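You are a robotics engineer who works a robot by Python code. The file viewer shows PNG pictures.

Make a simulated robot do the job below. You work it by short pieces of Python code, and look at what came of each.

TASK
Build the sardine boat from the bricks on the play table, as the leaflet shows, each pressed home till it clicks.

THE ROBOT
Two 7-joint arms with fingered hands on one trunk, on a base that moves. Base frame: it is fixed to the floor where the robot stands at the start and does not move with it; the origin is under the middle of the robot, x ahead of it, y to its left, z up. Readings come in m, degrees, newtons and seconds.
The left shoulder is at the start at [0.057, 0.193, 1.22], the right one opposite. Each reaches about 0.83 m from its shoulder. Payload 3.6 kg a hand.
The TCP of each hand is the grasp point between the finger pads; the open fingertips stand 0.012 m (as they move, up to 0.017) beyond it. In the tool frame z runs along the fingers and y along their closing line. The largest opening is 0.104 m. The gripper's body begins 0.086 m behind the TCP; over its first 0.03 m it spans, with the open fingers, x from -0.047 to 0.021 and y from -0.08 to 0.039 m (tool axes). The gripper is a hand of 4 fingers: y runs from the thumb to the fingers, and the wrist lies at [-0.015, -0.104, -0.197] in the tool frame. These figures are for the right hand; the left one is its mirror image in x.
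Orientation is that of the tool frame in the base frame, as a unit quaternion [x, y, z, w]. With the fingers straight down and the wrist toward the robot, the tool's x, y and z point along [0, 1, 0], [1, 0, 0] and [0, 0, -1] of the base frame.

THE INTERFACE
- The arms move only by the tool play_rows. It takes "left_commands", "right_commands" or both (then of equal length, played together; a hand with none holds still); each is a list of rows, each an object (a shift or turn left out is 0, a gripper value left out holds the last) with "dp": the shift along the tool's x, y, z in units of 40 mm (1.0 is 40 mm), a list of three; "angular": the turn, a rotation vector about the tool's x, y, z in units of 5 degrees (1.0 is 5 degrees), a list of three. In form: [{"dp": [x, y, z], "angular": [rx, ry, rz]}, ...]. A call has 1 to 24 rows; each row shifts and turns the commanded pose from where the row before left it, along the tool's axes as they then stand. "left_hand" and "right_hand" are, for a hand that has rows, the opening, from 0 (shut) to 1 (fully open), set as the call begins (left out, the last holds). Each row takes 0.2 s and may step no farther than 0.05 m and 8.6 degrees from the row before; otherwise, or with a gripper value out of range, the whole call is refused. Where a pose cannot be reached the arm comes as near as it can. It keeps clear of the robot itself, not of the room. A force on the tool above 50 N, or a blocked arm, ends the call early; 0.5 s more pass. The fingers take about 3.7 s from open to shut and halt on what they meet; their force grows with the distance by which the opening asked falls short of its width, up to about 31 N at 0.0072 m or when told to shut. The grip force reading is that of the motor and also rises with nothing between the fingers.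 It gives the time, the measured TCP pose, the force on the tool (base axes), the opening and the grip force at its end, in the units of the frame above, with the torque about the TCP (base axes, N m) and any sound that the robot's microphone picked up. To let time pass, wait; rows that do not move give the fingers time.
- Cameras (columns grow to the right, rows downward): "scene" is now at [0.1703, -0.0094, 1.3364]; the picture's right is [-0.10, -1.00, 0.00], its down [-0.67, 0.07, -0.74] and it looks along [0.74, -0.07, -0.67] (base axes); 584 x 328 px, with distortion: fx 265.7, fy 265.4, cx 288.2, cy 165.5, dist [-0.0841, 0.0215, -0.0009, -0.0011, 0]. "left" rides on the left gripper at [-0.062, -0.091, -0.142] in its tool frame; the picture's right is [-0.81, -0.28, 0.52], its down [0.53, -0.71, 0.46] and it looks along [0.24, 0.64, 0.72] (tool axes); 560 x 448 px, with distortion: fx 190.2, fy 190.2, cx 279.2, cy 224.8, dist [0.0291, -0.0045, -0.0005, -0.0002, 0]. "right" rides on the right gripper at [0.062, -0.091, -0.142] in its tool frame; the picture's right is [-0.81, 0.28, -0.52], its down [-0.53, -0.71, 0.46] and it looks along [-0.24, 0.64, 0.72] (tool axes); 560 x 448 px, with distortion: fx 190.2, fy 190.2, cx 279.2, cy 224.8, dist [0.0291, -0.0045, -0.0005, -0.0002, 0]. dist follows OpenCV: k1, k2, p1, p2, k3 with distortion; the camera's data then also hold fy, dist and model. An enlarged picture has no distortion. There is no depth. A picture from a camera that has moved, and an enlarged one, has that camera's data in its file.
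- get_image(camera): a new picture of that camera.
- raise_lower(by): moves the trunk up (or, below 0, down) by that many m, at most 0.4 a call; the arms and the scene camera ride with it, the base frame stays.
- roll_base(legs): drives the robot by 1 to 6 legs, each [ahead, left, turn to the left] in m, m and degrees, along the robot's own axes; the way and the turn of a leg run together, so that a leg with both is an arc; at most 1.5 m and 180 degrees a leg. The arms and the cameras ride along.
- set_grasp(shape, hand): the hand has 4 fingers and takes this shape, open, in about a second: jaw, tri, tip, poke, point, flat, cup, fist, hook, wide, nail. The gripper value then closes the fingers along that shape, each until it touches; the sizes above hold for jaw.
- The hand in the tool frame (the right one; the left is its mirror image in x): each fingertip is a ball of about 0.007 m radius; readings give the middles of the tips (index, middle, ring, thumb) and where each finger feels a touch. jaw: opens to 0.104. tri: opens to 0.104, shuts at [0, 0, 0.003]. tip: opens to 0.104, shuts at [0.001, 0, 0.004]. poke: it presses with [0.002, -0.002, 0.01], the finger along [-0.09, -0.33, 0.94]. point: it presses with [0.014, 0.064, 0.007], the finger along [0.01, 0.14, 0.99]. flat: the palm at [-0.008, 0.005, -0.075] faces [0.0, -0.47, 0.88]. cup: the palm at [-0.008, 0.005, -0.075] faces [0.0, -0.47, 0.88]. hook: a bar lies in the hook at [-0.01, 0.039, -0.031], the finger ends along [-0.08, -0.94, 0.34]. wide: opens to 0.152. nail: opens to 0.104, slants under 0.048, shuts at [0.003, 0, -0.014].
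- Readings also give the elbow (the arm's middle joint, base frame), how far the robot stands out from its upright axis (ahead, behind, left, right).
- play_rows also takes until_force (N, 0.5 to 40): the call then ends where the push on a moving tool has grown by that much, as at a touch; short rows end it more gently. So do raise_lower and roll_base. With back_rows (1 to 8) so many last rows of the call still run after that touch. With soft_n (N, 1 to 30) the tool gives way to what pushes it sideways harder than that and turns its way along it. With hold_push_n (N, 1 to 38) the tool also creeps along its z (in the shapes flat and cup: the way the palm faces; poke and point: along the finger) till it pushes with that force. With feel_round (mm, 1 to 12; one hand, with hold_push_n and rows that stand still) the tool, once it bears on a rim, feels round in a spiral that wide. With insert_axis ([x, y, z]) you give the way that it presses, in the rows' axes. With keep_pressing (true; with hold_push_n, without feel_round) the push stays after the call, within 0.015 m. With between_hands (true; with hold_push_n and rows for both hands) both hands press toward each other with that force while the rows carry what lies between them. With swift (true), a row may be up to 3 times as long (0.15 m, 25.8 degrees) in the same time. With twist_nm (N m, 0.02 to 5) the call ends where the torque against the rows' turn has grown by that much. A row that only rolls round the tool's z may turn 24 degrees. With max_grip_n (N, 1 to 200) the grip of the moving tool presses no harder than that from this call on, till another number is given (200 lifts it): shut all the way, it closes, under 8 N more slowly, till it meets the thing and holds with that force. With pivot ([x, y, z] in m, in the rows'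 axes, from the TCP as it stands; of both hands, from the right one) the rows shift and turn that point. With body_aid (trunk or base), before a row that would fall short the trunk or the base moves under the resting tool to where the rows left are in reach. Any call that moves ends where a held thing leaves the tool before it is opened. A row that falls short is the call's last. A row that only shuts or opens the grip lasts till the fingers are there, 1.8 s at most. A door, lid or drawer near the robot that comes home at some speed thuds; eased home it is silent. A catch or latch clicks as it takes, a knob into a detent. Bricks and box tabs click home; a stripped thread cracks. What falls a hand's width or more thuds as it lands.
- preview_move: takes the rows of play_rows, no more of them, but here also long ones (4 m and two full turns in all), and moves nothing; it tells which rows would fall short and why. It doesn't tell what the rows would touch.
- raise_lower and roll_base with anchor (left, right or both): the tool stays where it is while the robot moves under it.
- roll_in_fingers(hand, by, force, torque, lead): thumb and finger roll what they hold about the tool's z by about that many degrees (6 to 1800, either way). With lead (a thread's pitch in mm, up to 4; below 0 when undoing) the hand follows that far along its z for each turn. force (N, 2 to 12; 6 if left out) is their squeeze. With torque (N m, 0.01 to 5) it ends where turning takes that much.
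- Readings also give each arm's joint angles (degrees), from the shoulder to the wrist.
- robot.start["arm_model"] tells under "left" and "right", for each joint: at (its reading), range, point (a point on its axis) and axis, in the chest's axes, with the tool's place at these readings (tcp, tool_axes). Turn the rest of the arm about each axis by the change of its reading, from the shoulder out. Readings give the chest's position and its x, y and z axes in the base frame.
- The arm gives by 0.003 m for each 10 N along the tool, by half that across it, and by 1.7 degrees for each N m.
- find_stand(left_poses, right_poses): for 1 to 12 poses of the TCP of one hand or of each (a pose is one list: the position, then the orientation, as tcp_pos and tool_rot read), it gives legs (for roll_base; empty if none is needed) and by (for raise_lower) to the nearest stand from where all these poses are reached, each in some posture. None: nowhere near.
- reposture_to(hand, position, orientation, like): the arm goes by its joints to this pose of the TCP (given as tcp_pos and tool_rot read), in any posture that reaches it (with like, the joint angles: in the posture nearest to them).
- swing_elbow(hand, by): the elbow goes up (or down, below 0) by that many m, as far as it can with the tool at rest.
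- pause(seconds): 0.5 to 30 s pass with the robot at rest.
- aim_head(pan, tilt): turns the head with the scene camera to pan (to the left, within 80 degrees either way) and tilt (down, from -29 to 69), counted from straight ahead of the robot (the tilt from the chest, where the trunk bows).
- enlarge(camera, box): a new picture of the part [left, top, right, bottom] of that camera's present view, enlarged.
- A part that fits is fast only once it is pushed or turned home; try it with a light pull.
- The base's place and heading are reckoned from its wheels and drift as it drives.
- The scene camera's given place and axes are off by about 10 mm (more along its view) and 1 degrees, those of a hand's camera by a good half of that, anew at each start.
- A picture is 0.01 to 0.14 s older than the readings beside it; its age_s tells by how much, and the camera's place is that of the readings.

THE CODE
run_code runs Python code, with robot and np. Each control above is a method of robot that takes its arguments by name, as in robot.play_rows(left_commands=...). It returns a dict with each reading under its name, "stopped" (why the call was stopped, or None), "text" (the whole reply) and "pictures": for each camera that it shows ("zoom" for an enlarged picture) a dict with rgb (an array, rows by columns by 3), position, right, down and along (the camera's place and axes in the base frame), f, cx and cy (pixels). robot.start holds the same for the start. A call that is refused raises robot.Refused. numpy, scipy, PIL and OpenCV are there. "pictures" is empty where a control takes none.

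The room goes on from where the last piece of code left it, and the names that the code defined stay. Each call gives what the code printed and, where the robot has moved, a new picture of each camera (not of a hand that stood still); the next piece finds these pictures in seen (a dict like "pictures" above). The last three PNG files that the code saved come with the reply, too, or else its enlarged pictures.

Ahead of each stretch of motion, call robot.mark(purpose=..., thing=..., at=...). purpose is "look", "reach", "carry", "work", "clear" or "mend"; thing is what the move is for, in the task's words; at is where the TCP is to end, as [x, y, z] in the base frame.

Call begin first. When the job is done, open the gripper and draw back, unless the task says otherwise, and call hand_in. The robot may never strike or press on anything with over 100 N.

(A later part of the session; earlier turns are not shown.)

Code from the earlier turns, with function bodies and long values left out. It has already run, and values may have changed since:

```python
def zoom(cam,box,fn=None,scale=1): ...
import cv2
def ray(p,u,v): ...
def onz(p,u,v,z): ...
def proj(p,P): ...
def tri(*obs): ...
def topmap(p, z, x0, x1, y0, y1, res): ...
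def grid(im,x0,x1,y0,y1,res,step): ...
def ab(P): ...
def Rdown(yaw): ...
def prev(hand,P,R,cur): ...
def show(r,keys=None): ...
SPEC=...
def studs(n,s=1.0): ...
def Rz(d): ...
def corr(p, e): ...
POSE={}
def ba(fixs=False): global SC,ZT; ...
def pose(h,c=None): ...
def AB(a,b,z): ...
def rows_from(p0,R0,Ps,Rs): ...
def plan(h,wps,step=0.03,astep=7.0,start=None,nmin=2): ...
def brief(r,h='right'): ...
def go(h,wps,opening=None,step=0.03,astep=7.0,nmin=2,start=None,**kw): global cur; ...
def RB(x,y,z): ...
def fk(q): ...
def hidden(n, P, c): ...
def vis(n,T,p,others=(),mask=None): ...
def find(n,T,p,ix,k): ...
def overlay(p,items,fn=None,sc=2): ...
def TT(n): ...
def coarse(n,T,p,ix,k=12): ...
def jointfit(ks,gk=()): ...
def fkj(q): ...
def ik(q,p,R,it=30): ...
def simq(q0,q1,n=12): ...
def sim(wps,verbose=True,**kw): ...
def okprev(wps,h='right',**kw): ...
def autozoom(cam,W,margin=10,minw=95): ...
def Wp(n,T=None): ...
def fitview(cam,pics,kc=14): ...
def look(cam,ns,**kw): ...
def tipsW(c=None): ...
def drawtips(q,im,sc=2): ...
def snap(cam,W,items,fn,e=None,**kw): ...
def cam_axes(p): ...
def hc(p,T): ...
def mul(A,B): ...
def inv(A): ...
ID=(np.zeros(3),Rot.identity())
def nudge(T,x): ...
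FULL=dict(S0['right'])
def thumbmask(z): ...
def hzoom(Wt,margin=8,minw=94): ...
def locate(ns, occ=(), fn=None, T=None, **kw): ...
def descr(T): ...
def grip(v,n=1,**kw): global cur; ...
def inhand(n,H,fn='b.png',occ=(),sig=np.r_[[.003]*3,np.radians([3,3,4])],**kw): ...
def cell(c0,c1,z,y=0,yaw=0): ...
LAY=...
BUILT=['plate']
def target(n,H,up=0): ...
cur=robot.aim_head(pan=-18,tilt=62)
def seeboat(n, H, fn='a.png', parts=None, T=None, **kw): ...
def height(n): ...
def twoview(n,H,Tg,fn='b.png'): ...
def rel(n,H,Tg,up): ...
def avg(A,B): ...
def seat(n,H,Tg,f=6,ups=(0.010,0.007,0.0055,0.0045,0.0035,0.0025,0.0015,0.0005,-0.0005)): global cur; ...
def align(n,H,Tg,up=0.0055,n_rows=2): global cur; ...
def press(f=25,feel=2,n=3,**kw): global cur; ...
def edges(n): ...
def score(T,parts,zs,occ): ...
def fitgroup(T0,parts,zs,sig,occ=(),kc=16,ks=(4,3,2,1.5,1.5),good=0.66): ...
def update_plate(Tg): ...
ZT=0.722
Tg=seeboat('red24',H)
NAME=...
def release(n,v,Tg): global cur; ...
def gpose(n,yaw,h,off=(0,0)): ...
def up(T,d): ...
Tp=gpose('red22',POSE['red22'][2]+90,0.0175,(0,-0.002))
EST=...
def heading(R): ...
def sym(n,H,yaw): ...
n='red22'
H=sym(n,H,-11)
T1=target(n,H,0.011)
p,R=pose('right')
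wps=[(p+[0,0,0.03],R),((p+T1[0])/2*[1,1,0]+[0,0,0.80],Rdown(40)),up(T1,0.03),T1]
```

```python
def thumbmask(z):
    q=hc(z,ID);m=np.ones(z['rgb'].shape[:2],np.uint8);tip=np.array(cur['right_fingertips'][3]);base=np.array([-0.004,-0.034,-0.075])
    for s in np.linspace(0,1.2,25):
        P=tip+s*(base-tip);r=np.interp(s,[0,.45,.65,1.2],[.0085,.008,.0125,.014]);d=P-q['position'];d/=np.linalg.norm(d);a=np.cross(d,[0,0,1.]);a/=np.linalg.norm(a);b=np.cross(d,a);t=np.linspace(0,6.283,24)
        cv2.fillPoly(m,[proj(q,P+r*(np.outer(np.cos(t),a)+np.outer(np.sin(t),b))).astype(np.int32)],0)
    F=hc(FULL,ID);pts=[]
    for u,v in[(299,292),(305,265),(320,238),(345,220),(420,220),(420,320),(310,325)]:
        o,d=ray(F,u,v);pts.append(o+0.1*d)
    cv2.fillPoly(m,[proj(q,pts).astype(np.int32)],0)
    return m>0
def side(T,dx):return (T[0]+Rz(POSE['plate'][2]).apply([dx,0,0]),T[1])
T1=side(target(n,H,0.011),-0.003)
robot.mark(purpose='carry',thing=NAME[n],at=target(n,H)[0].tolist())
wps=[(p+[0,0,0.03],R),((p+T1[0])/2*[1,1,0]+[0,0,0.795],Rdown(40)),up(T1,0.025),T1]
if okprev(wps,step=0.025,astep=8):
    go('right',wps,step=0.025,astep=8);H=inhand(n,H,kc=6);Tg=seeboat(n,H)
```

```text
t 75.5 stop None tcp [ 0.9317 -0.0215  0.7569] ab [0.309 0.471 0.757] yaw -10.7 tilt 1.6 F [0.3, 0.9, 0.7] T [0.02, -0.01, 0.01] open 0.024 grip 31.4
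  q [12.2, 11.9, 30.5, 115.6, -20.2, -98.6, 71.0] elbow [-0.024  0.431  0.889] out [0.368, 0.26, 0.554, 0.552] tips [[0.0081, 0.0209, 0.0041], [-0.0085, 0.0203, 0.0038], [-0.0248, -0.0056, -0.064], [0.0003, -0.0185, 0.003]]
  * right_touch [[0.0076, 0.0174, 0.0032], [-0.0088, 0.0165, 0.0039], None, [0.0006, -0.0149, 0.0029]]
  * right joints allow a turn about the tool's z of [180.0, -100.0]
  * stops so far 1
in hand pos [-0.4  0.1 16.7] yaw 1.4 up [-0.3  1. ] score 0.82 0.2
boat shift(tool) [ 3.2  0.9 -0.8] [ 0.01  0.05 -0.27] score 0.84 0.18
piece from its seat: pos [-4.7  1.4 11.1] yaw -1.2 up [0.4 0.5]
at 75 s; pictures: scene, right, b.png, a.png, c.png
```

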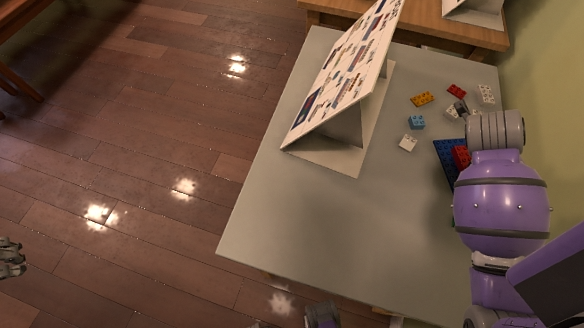

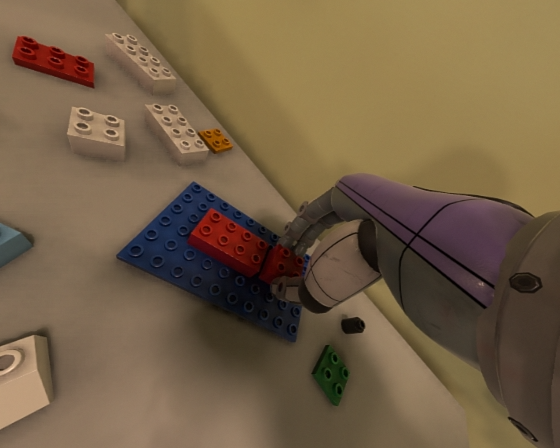

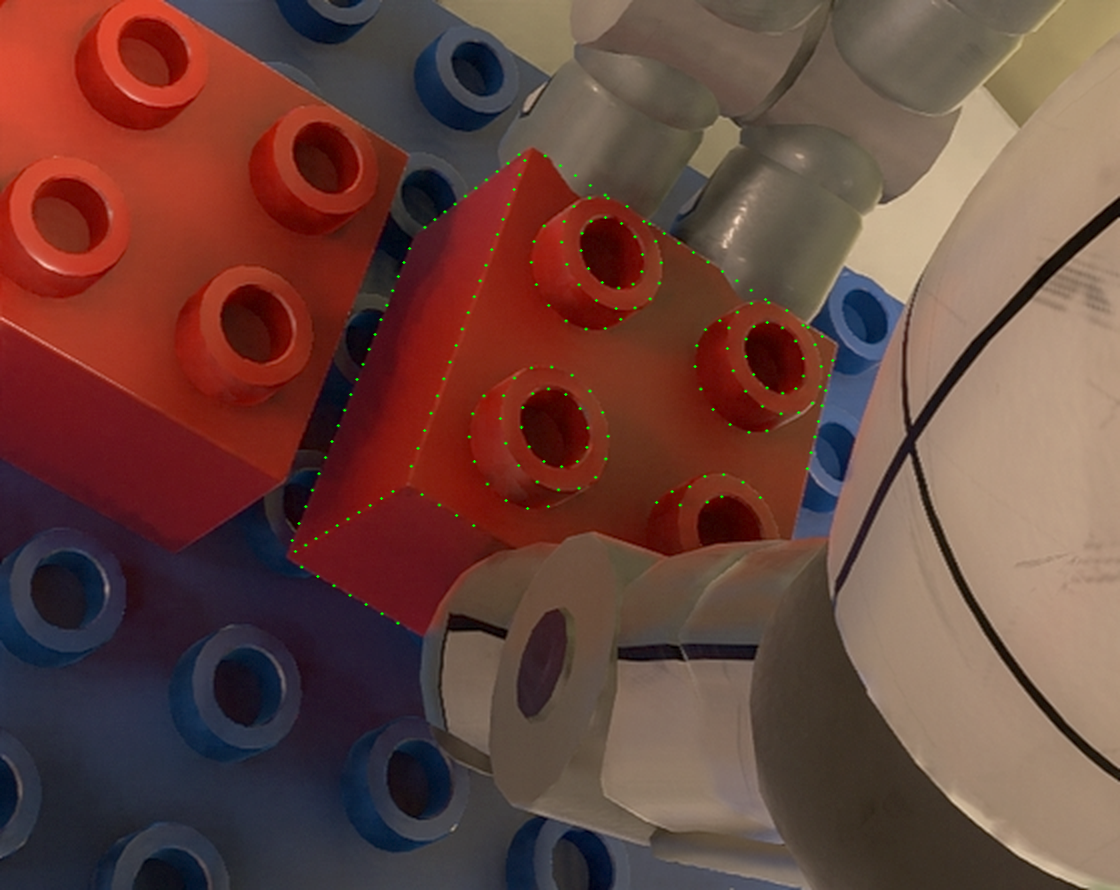

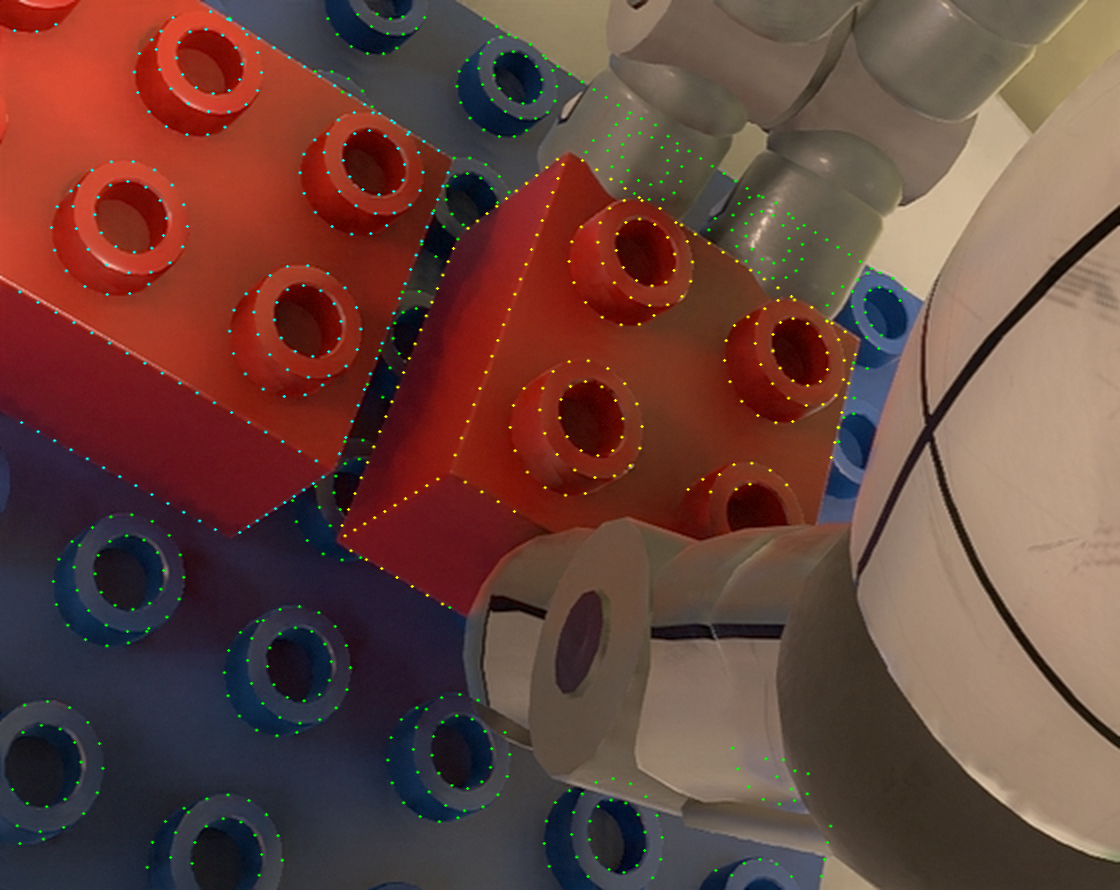

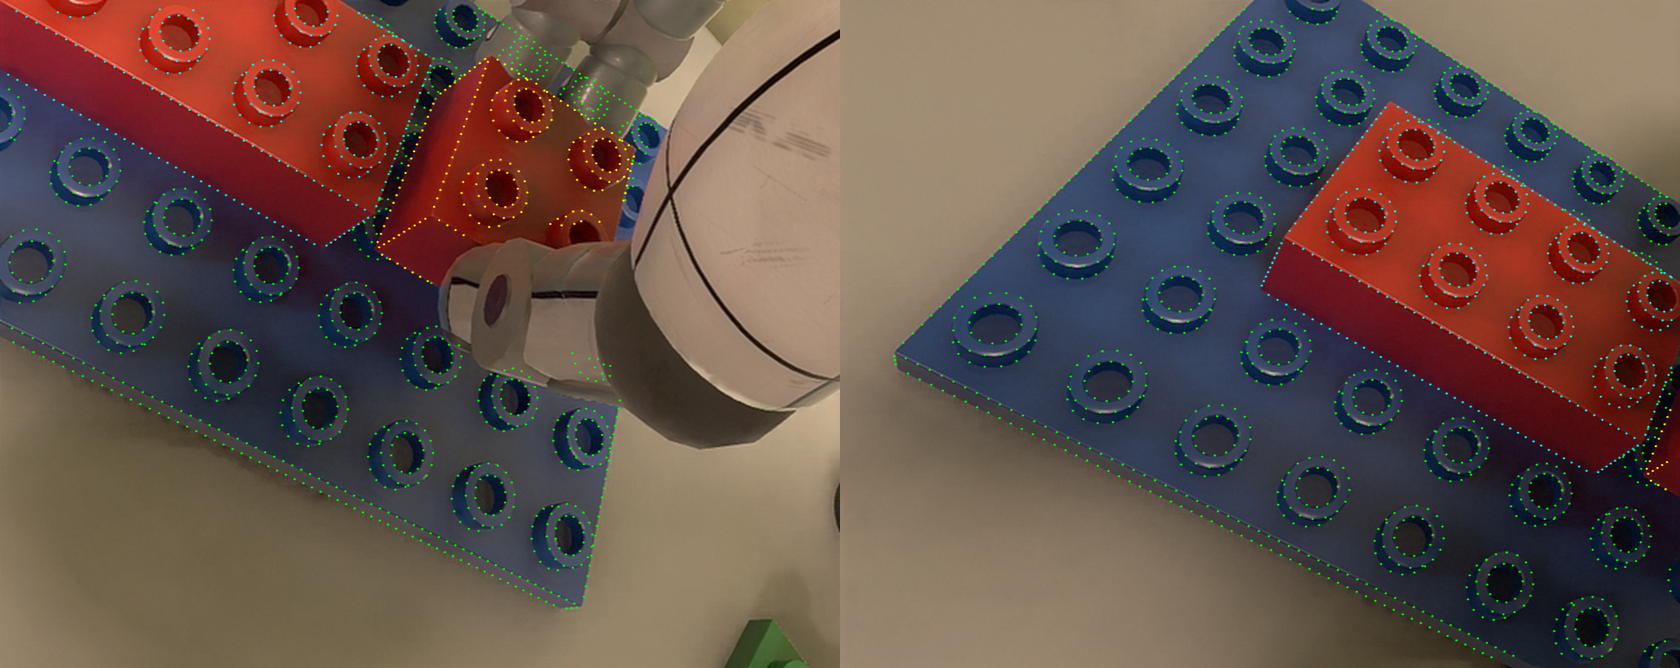

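```python
def inhand(n,H,fn=None,occ=(),sig=np.r_[[.003]*3,np.radians([3,3,4])],**kw):
    z=hzoom(Wp(n,H));z2=hzoom(Wp(n,H),minw=104);Hn,x,m,med=fitgroup(H,[(n,ID)],[z,z2],sig,occ,ks=(6,4,3,2,1.5,1.5),**kw)
    print('in hand',descr(Hn),m,med)
    if fn:overlay(z,[(n,Hn)],fn)
    return Hn
def seeboat(n,H,fn='a.png',parts=None,T=None,T0=None,**kw):
    T0=T0 or mul(inv(T or pose('right')),TT('plate'));parts=parts or BUILT
    occ=[(n,H)] if n else []
    zs=[hzoom(T0[1].apply([[x,y,0.01] for x in xs for y in(-.02,.048)])+T0[0]) for xs in((-.08,0),(0,.08))]
    if n:zs.append(hzoom(np.r_[Wp(n,H),Wp(n,mul(T0,LAY[n]))],margin=22))
    Tg,x,m,med=fitgroup(T0,[(b,LAY[b]) for b in parts],zs,np.r_[[.003]*3,np.radians([.25,.25,1.0])],occ,**kw)
    print('boat shift(tool)',(x[:3]*1000).round(1),np.degrees(x[3:]).round(2),m,med)
    if fn:overlay(zs[-1],[(b,mul(Tg,LAY[b])) for b in parts]+occ,fn)
    if n:print('>> piece from its seat:',descr(off(n,H,Tg)))
    update_plate(Tg);return Tg
def off(n,H,Tg):return mul(inv(mul(Tg,LAY[n])),H)
def brief(r,h='right'):
    p,R=pose(h,r);z=R.apply([0,0,1])
    print('t',r['time_s'],'stop',r['stopped'],'tcp',p,'ab',ab(p)[:2],'yaw %.1f tilt %.1f'%(heading(R),np.degrees(np.arccos(-z[2]))),'F',r[h+'_wrist_force'],'open',r[h+'_opening'],'grip',r[h+'_grip_force'],'elbow',ab(r[h+'_elbow']))
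    for k,v in r.items():
        if k not in robot.start and not any(s in k for s in('joints allow','stops so far','left_mean','stopped in')):print('  *',k,v)
update_plate(Tg)
robot.mark(purpose='work',thing=NAME[n],at=target(n,H)[0].tolist())
align(n,H,Tg,0.005);H=inhand(n,H,kc=4);Tg=seeboat(n,H)
if np.linalg.norm(off(n,H,Tg)[0][:2])<0.0006:
    press(20,0,8);H=inhand(n,H,kc=14);Tg=seeboat(n,H)
```

```text
plate [9.405e-01 1.360e-02 7.901e+01] z 0.7227
t 76.3 stop None tcp [ 0.9337 -0.0195  0.7506] ab [0.311 0.471] yaw -9.3 tilt 1.0 F [0.1, -0.7, -0.5] open 0.024 grip 30.9 elbow [-0.022  0.431  0.888]
  * right_touch [[0.0078, 0.0172, 0.0035], [-0.0092, 0.016, 0.004], None, [0.0, -0.0155, 0.0034]]
in hand pos [-0.4  0.  16.6] yaw 1.4 up [-0.3  1. ] score 0.77 0.19
boat shift(tool) [-2.   0.4  0.1] [-0.03  0.14 -0.14] score 0.84 0.18
>> piece from its seat: pos [-0.2  0.5  5.8] yaw 0.1 up [-0.2 -0. ]
plate [9.40500e-01 1.16000e-02 7.91492e+01] z 0.7219
t 78.0 stop None tcp [ 0.9323 -0.019   0.7429] ab [0.311 0.47 ] yaw -9.3 tilt 1.3 F [-3.8, -3.4, 21.7] open 0.0248 grip 31.2 elbow [-0.026  0.431  0.886]
  * right_mean force [-2.66, -1.6, 13.6]
  * right_touch [[0.0087, 0.0162, 0.0025], [-0.0098, 0.0158, 0.0033], None, [0.0004, -0.0157, 0.0019]]
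  * heard click
in hand pos [-1.4 -0.1 15.7] yaw 1.4 up [0.5 1.3] score 0.77 0.21
boat shift(tool) [-0.6 -2.3  0.6] [ 0.    0.15 -0.04] score 0.83 0.18
>> piece from its seat: pos [-0.3 -0.2 -0.5] yaw 0.1 up [ 0.2 -0.1]
plate [9.38200e-01 1.14000e-02 7.91901e+01] z 0.7213
at 78 s; pictures: scene, right, a.png
```

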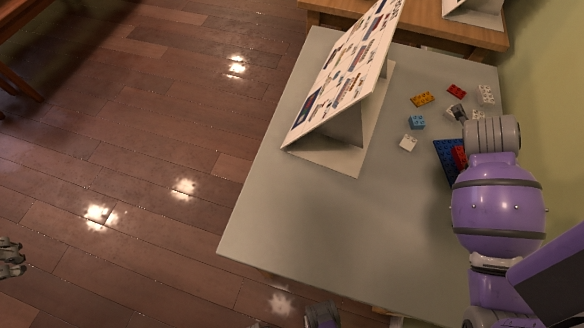

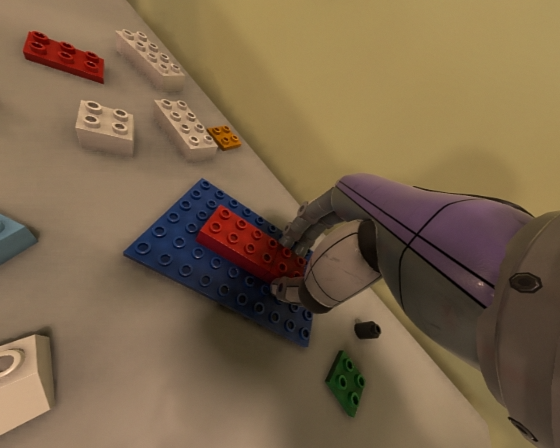

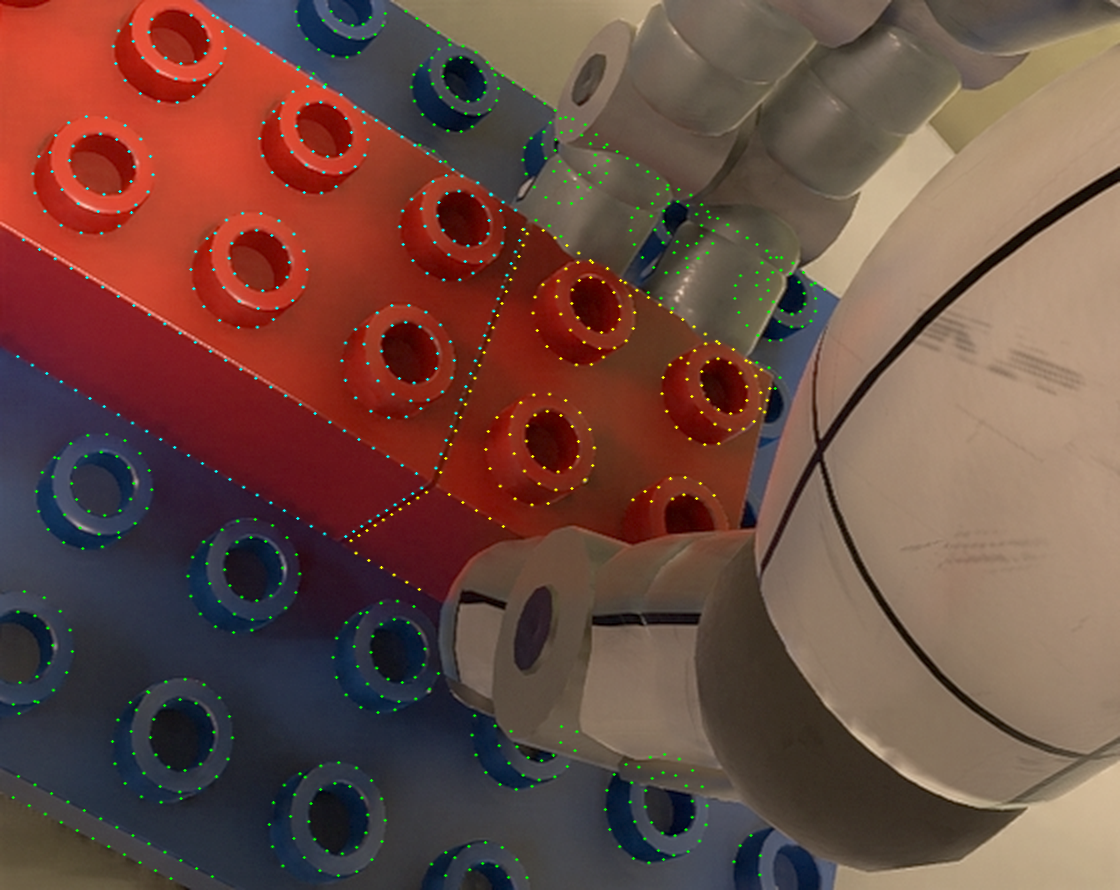

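```python
release(n,0.46,Tg)
n='w24b';Tp=gpose(n,POSE[n][2],0.018,(0,-0.002))
robot.mark(purpose='reach',thing=NAME[n],at=Tp[0].tolist())
wps=[up(pose('right'),0.035),up(Tp,0.05),up(Tp,0.028)];sim(wps,step=0.025)
if okprev(wps,step=0.025):
    go('right',wps,step=0.025,opening=0.78)
    EST=locate([n,'w22'],fn='a.png');print(descr(mul(inv(EST),TT(n))))
```

```text
plate [9.38200e-01 1.14000e-02 7.91901e+01] z 0.7213
eased [0.7, -0.4, 8.3] [0.9329, -0.0182, 0.7446] None
t 80.6 stop None tcp [ 0.9328 -0.0182  0.7446] ab [0.312 0.47 ] yaw -9.5 tilt 1.1 F [0.5, 0.6, 0.4] open 0.0483 grip 0.0 elbow [-0.022  0.44   0.89 ]
  * right_mean force [-0.31, 0.05, 0.86]
sim: elbow end [0.097 0.524 0.968] max b 0.528 min z 0.89 wrist end [0.385 0.5   0.965] b range 0.377 0.5 err 0.0 q [ 18.  44.  28.  80.  34. -58.  15.]
t 83.7 stop None tcp [1.0504 0.1191 0.7643] ab [0.491 0.492] yaw 52.9 tilt 0.5 F [0.4, 0.5, -1.2] open 0.0816 grip 0.0 elbow [0.098 0.523 0.968]
locate shift(tool) [-0.6  0.5 -0.3] [-0.08 -0.07 -0.  ] score 0.85 0.19
pos [ 0.4 -2.3 42. ] yaw 89.9 up [-0.1 -0.5]
at 84 s; pictures: scene, right, a.png
```

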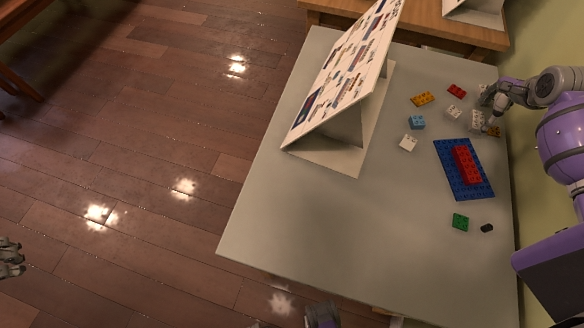

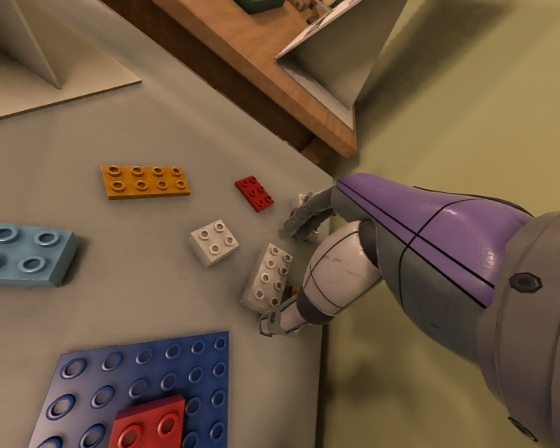

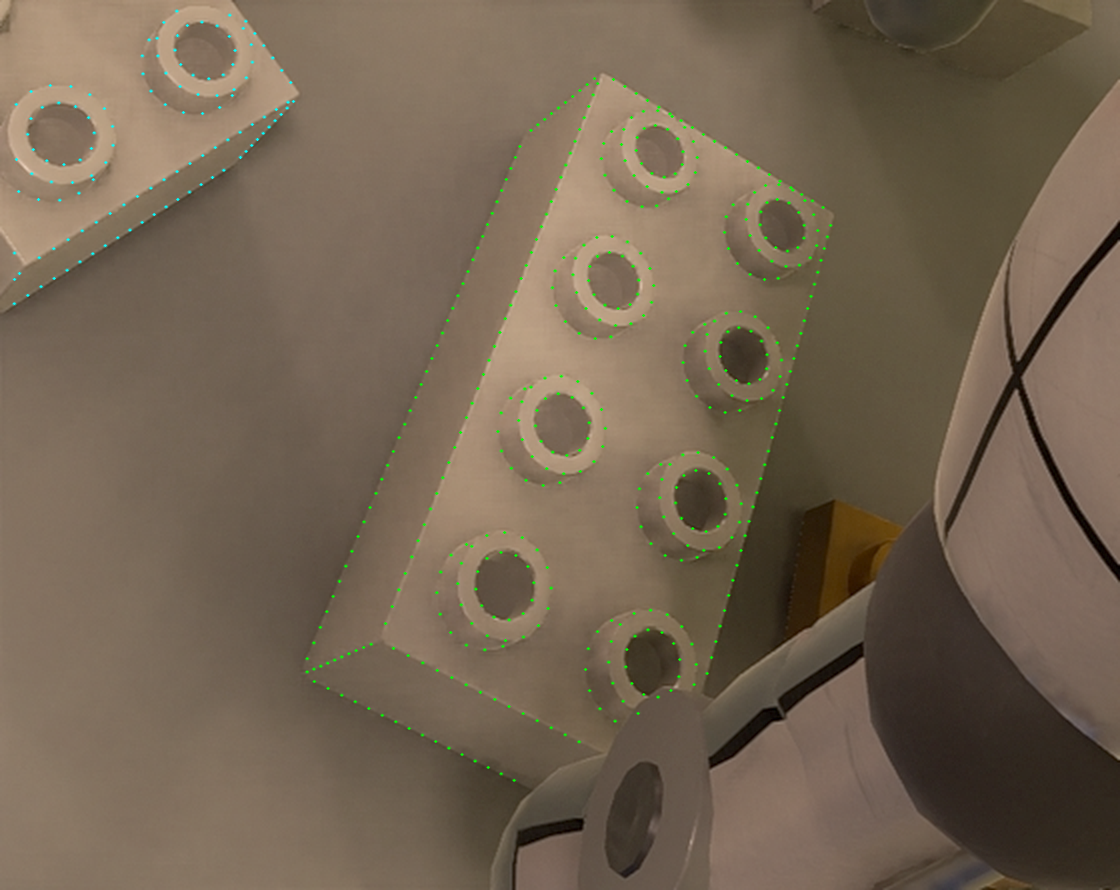

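```python
go('right',[Tp],start=EST,step=0.014)
H=mul(inv(Tp),TT(n));grip(0);H=inhand(n,H)
H=sym(n,H,79);T1=target(n,H,0.011)
p,R=pose('right');wps=[(p+[0,0,0.035],R),((p+T1[0])/2*[1,1,0]+[0,0,0.80],Rdown(66)),up(T1,0.012),T1];E,Wr=sim(wps,step=0.025);okprev(wps,step=0.025);print(E[:,1])
```

```text
t 84.7 stop None tcp [1.0505 0.1184 0.7382] ab [0.491 0.493] yaw 53.5 tilt 0.3 F [0.7, 0.9, -0.4] open 0.0816 grip 0.0 elbow [0.098 0.514 0.962]
t 86.4 stop None tcp [1.0506 0.1179 0.7385] ab [0.49  0.493] yaw 53.3 tilt 0.3 F [0.0, 0.2, 0.3] open 0.0522 grip 31.2 elbow [0.098 0.514 0.962]
  * right_mean force [-0.07, 0.0, -0.15]
  * right_touch [[0.0093, 0.0304, 0.0041], [-0.0085, 0.0297, 0.0041], None, [-0.0003, -0.034, 0.0026]]
in hand pos [-0.6 -2.3 15.8] yaw 90.3 up [ 1.2 -0.1] score 0.85 0.15
sim: elbow end [0.001 0.567 0.977] max b 0.57 min z 0.965 wrist end [0.283 0.503 0.971] b range 0.499 0.506 err 0.0 q [ -6.  37.  37. 105.  53. -56.  -7.]
[0.519 0.526 0.536 0.547 0.556 0.562 0.567 0.57  0.567]
at 86 s; pictures: scene, right, 254_zoom.png, 255_zoom.png
```

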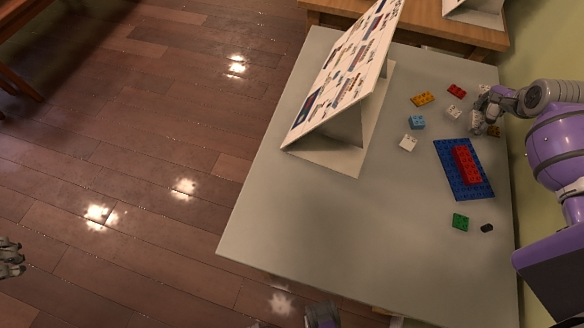

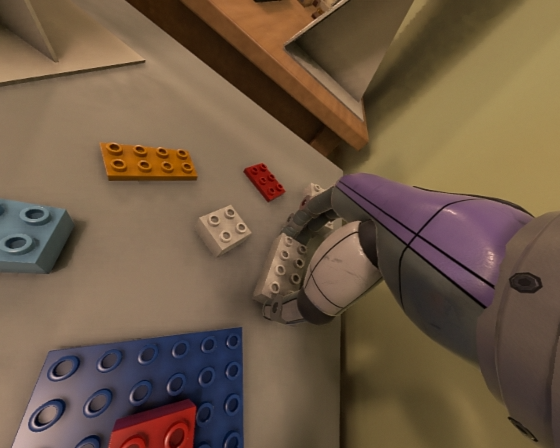

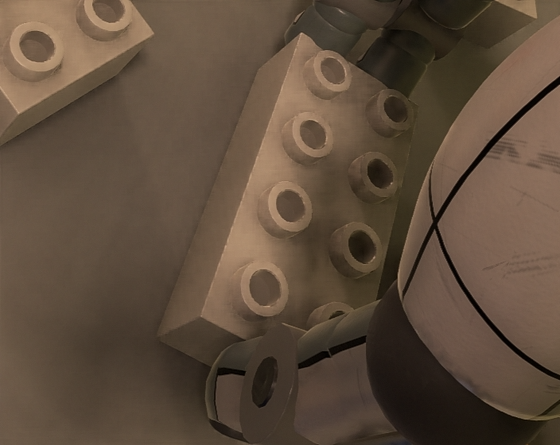

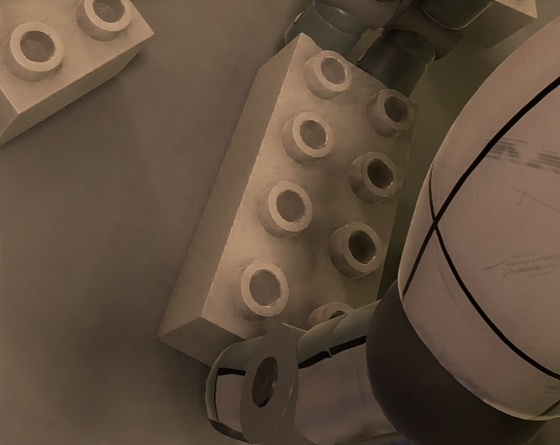

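```python
robot.mark(purpose='carry',thing=NAME[n],at=target(n,H)[0].tolist())
go('right',[(p+[0,0,0.048],R)],step=0.025)
cur=robot.swing_elbow(hand='right',by=-0.035);brief(cur)
p,R=pose('right');wps=[up(T1,0.012),T1];E,Wr=sim(wps,step=0.025)
if E[:,1].max()<0.53 and okprev(wps,step=0.025):
    go('right',wps,step=0.025);H=inhand(n,H,kc=6);Tg=seeboat(n,H);H2=twoview(n,H,Tg)
```

```text
t 87.5 stop None tcp [1.0494 0.119  0.7871] ab [0.491 0.491] yaw 53.3 tilt 0.3 F [0.1, -0.3, 0.5] open 0.0492 grip 31.0 elbow [0.096 0.529 0.976]
  * right_touch [[0.0079, 0.0297, 0.0044], [-0.0087, 0.0304, 0.0034], None, [0.0006, -0.0347, 0.0029]]
t 88.4 stop None tcp [1.0494 0.1191 0.7869] ab [0.491 0.491] yaw 53.3 tilt 0.4 F [0.6, 0.4, 0.3] open 0.0492 grip 31.2 elbow [0.098 0.486 0.941]
  * right_touch [[0.0068, 0.0297, 0.0042], [-0.0086, 0.0297, 0.005], None, [-0.0002, -0.0331, 0.0034]]
sim: elbow end [-0.004  0.522  0.934] max b 0.525 min z 0.926 wrist end [0.283 0.503 0.971] b range 0.492 0.503 err 0.0 q [  3.  28.  43. 105.  48. -67. -16.]
t 90.2 stop None tcp [0.9434 0.0439 0.7733] ab [0.37  0.444] yaw 79.6 tilt 1.0 F [-0.5, 0.0, -0.3] open 0.0491 grip 31.0 elbow [-0.008  0.524  0.939]
  * right_touch [[0.0073, 0.0305, 0.0036], [-0.0095, 0.0292, 0.0032], None, [0.0, -0.034, 0.0038]]
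in hand pos [-0.8 -2.5 15.6] yaw 90.1 up [ 1.  -0.1] score 0.84 0.17
boat shift(tool) [-0.5  0.7 -0. ] [ 0.07  0.04 -0.11] score 0.79 0.17
>> piece from its seat: pos [-2.5  0.9 10.2] yaw 0.1 up [0.3 0.1]
plate [9.38800e-01 1.20000e-02 7.92987e+01] z 0.722
scene plate [ 1.4 -0.7 -0.3] [-0.04  0.02 -0.09] score 0.95 0.14
two views pos [-0.9 -2.2 16. ] yaw 90.0 up [ 1.  -0.3] score 0.82 0.19 | from seat pos [-2.2  0.7  9.8] yaw 0.2 up [0.  0.2]
at 90 s; pictures: scene, right, a.png, b.png
```

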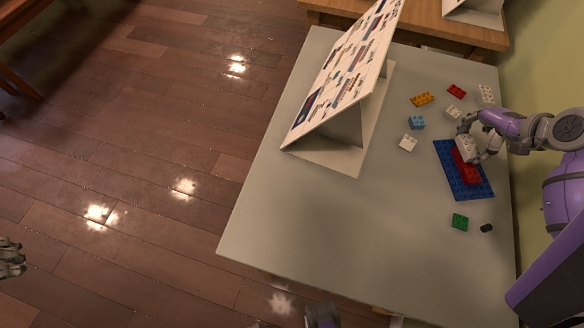

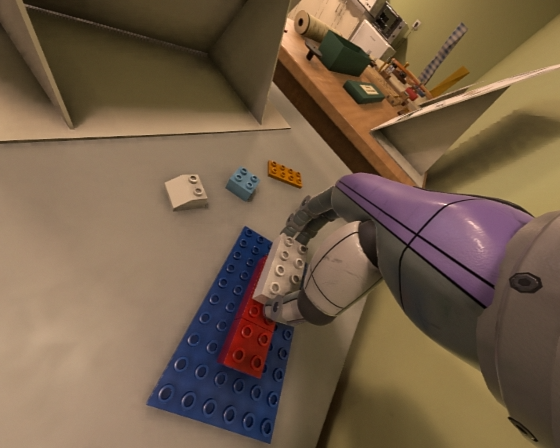

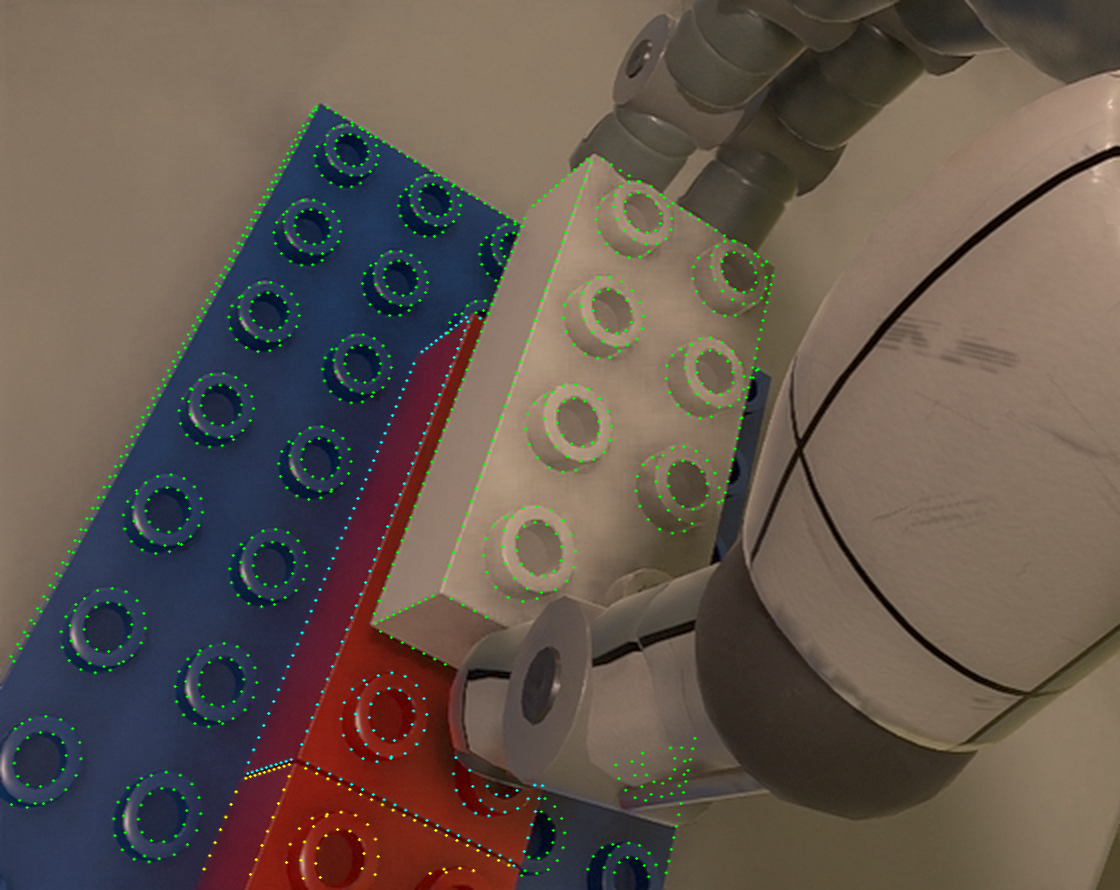

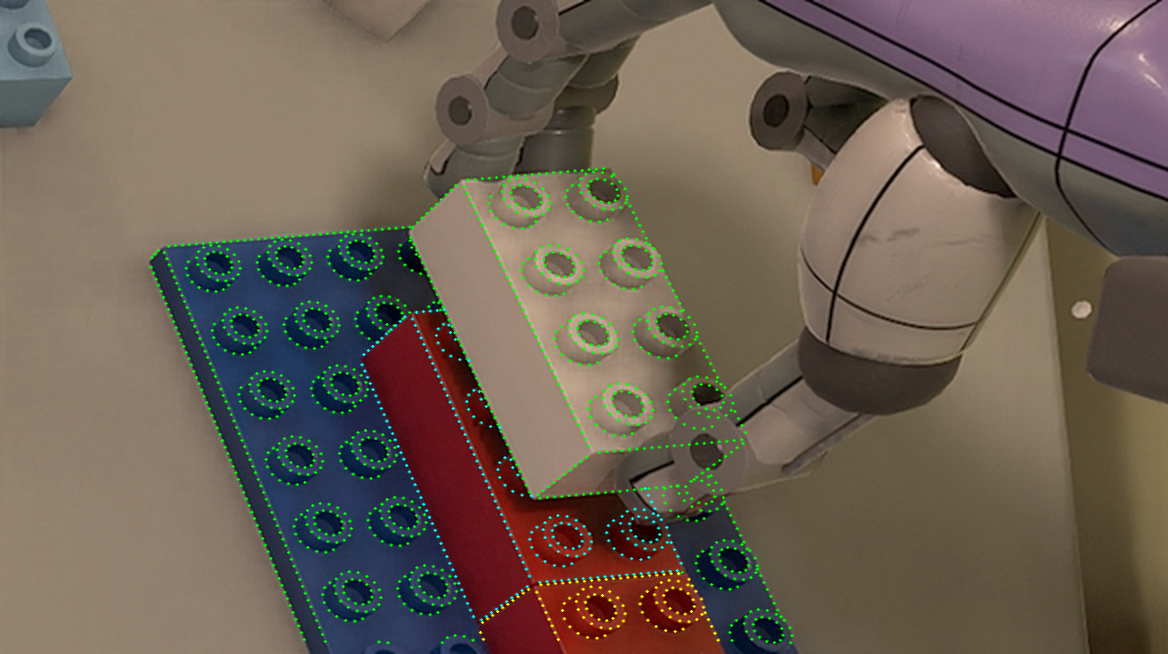

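```python
def place(n,f=24,tol=0.00065,upz=0.005,rows=8):
    global H,Tg
    robot.mark(purpose='work',thing=NAME[n],at=target(n,H)[0].tolist())
    for i in range(2):
        align(n,H,Tg,upz if i==0 else min(off(n,H,Tg)[0][2],upz-0.0004),2 if i==0 else 1);H=inhand(n,H,kc=4);Tg=seeboat(n,H)
        if np.linalg.norm(off(n,H,Tg)[0][:2])<tol:
            press(f,0,rows);H=inhand(n,H,kc=14);Tg=seeboat(n,H);return True
    return False
H=avg(H,H2);place(n,24)
```

```text
t 91.1 stop None tcp [0.9463 0.047  0.7699] ab [0.374 0.445] yaw 79.3 tilt 1.1 F [-0.7, -0.3, -0.3] open 0.0491 grip 30.8 elbow [-0.001  0.523  0.936]
  * right_touch [[0.0079, 0.03, 0.0039], [-0.0089, 0.0293, 0.0042], None, [0.0003, -0.0335, 0.003]]
in hand pos [-0.7 -2.6 15.5] yaw 90.2 up [ 1. -0.] score 0.83 0.16
boat shift(tool) [-1.4  0.9 -2. ] [ 0.06  0.03 -0.07] score 0.78 0.17
>> piece from its seat: pos [0.2 0.2 4.9] yaw -0.2 up [ 0.1 -0.2]
plate [9.40400e-01 1.27000e-02 7.93743e+01] z 0.7239
t 92.9 stop None tcp [0.9458 0.048  0.7648] ab [0.374 0.444] yaw 79.4 tilt 0.8 F [-0.6, -2.2, 22.4] open 0.0491 grip 31.2 elbow [0.001 0.519 0.935]
  * right_mean force [-1.26, -2.4, 18.61]
  * right_touch [[0.0084, 0.0288, 0.0024], [-0.0095, 0.0282, 0.0029], None, [-0.0014, -0.0354, 0.0027]]
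in hand pos [-0.8 -3.9 13.6] yaw 89.9 up [0.6 0.9] score 0.87 0.14
boat shift(tool) [ 0.6 -1.   0.2] [ 0.14  0.02 -0.03] score 0.78 0.18
>> piece from its seat: pos [0.8 0.  3.9] yaw 0.2 up [ 0.7 -0.2]
plate [9.39700e-01 1.18000e-02 7.94104e+01] z 0.7218
at 93 s; pictures: scene, right, a.png
```

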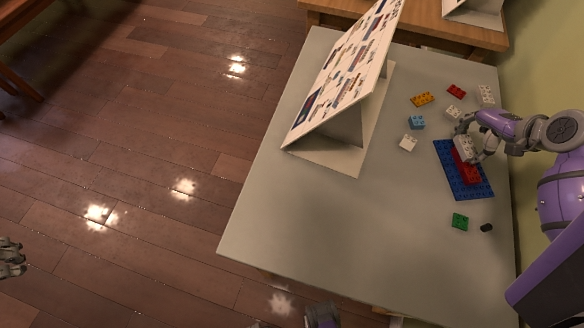

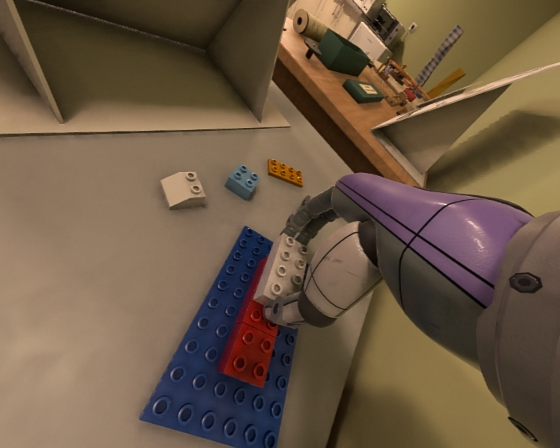

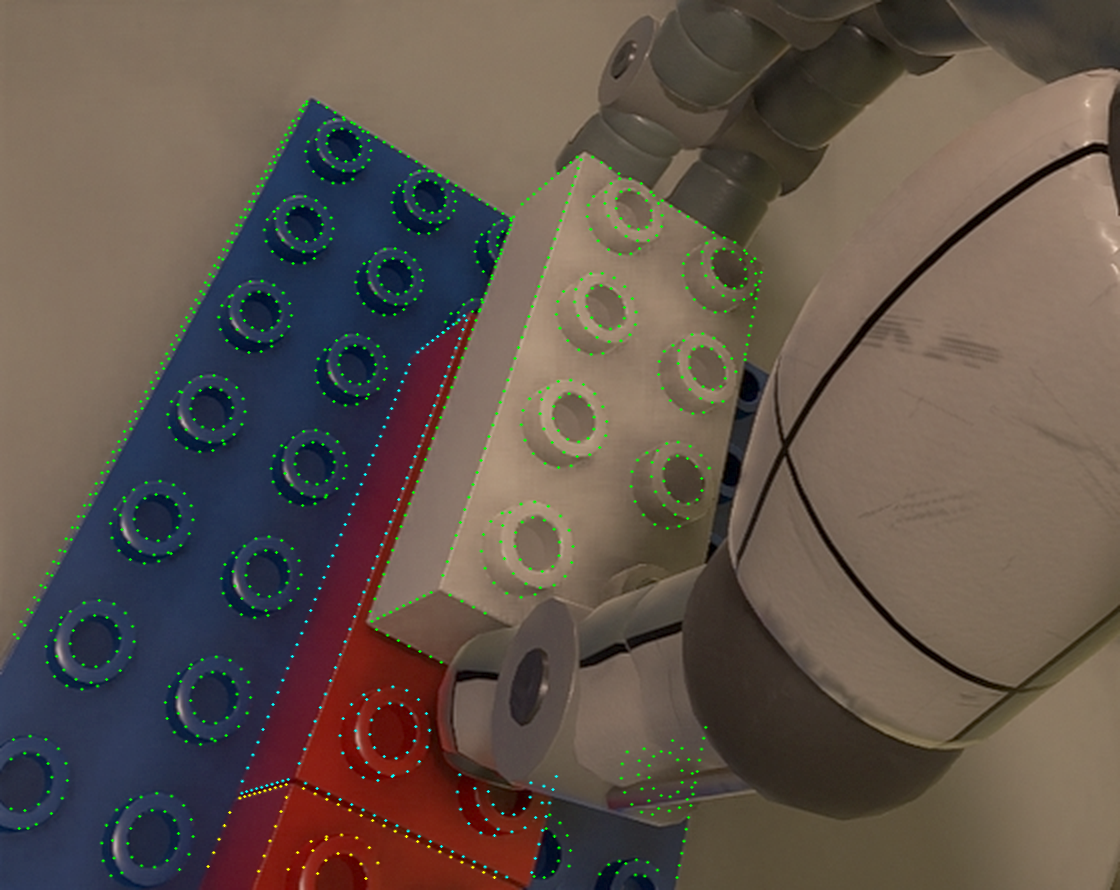

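```python
def slide(n,f=4,gain=1.2,pre=3):
    global cur,H,Tg
    o=off(n,H,Tg)[0];d=mul(Tg,LAY[n])[1].apply([-o[0],-o[1],0])*gain
    cur=robot.play_rows(right_commands=[{}]*pre+[dict(dp=[float(c) for c in d/0.04/2])]*2+[{}],hold_push_n=f);brief(cur)
    H=inhand(n,H,kc=12);Tg=seeboat(n,H)
slide(n);H2=twoview(n,H,Tg)
```

```text
t 94.4 stop None tcp [0.945  0.0476 0.7657] ab [0.374 0.444] yaw 79.1 tilt 1.0 F [0.5, 1.0, 3.3] open 0.0491 grip 30.9 elbow [-0.004  0.518  0.937]
  * right_touch [[0.008, 0.0283, 0.0032], [-0.0093, 0.029, 0.003], None, [-0.0015, -0.0349, 0.003]]
in hand pos [-1.  -3.5 14.7] yaw 89.9 up [1.  0.6] score 0.84 0.14
boat shift(tool) [ 0.8  0.9 -0.4] [0.01 0.03 0.22] score 0.78 0.18
>> piece from its seat: pos [-0.2  0.   3. ] yaw 0.0 up [ 0.6 -0. ]
plate [9.39100e-01 1.28000e-02 7.91905e+01] z 0.7224
scene plate [ 1.1 -1.8 -0.2] [-0.03  0.03  0.12] score 0.93 0.13
two views pos [-1.1 -3.3 15.1] yaw 89.8 up [1.1 0.5] score 0.84 0.16 | from seat pos [ 0.  -0.1  2.7] yaw 0.1 up [0.5 0.1]
at 94 s; pictures: scene, a.png, b.png
```

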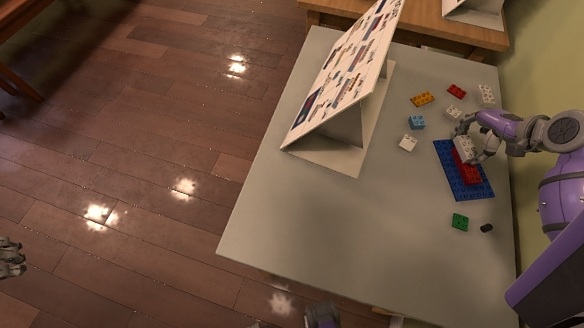

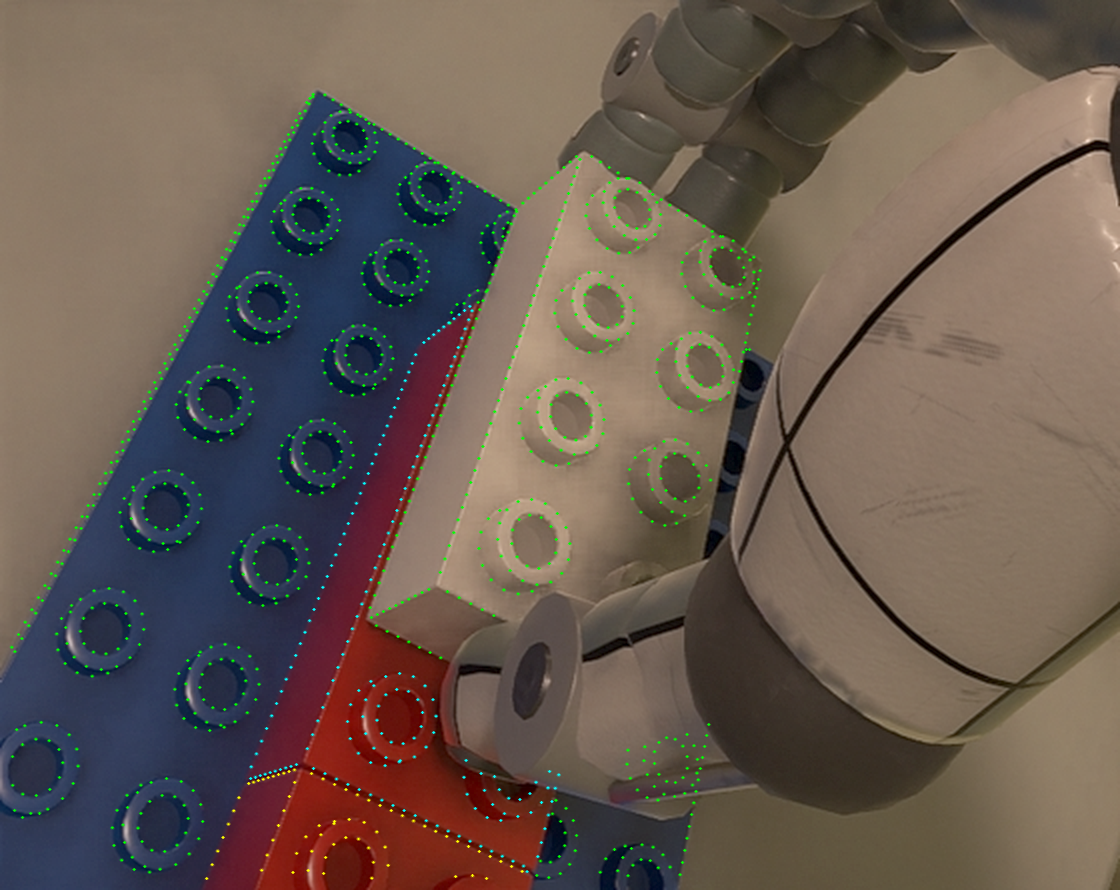

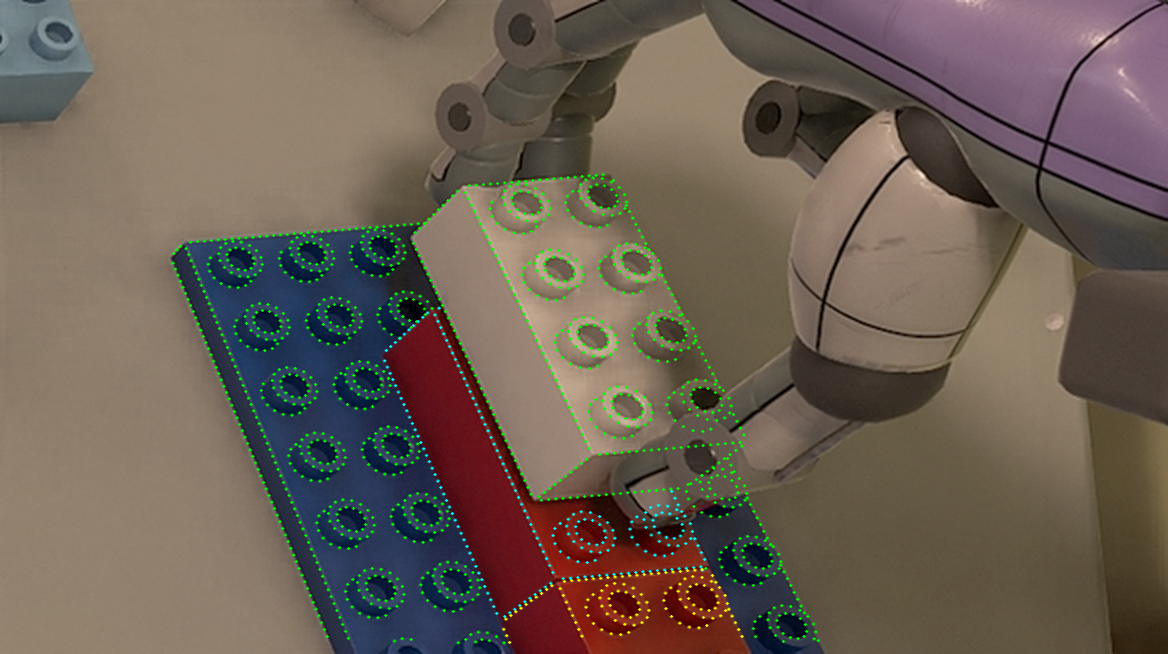

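```python
press(24,0,8);H=inhand(n,H,kc=14);Tg=seeboat(n,H)
```

```text
t 96.1 stop None tcp [0.9462 0.0478 0.7607] ab [0.374 0.445] yaw 79.2 tilt 0.8 F [-1.4, -4.3, 22.7] open 0.0495 grip 31.1 elbow [-0.     0.519  0.937]
  * right_mean force [-1.24, -2.35, 18.51]
  * right_touch [[0.0077, 0.0285, 0.0028], [-0.0087, 0.0282, 0.0031], None, [-0.0008, -0.0358, 0.0028]]
  * heard click
in hand pos [-0.8 -4.1 13.5] yaw 89.9 up [0.6 0.6] score 0.85 0.14
boat shift(tool) [-1.3 -0.3  0.3] [ 0.09 -0.07 -0.11] score 0.79 0.17
>> piece from its seat: pos [-0.1  0.1 -0.1] yaw -0.0 up [ 0.2 -0.2]
plate [9.4030e-01 1.2300e-02 7.9304e+01] z 0.7217
at 96 s; pictures: scene, right, a.png
```

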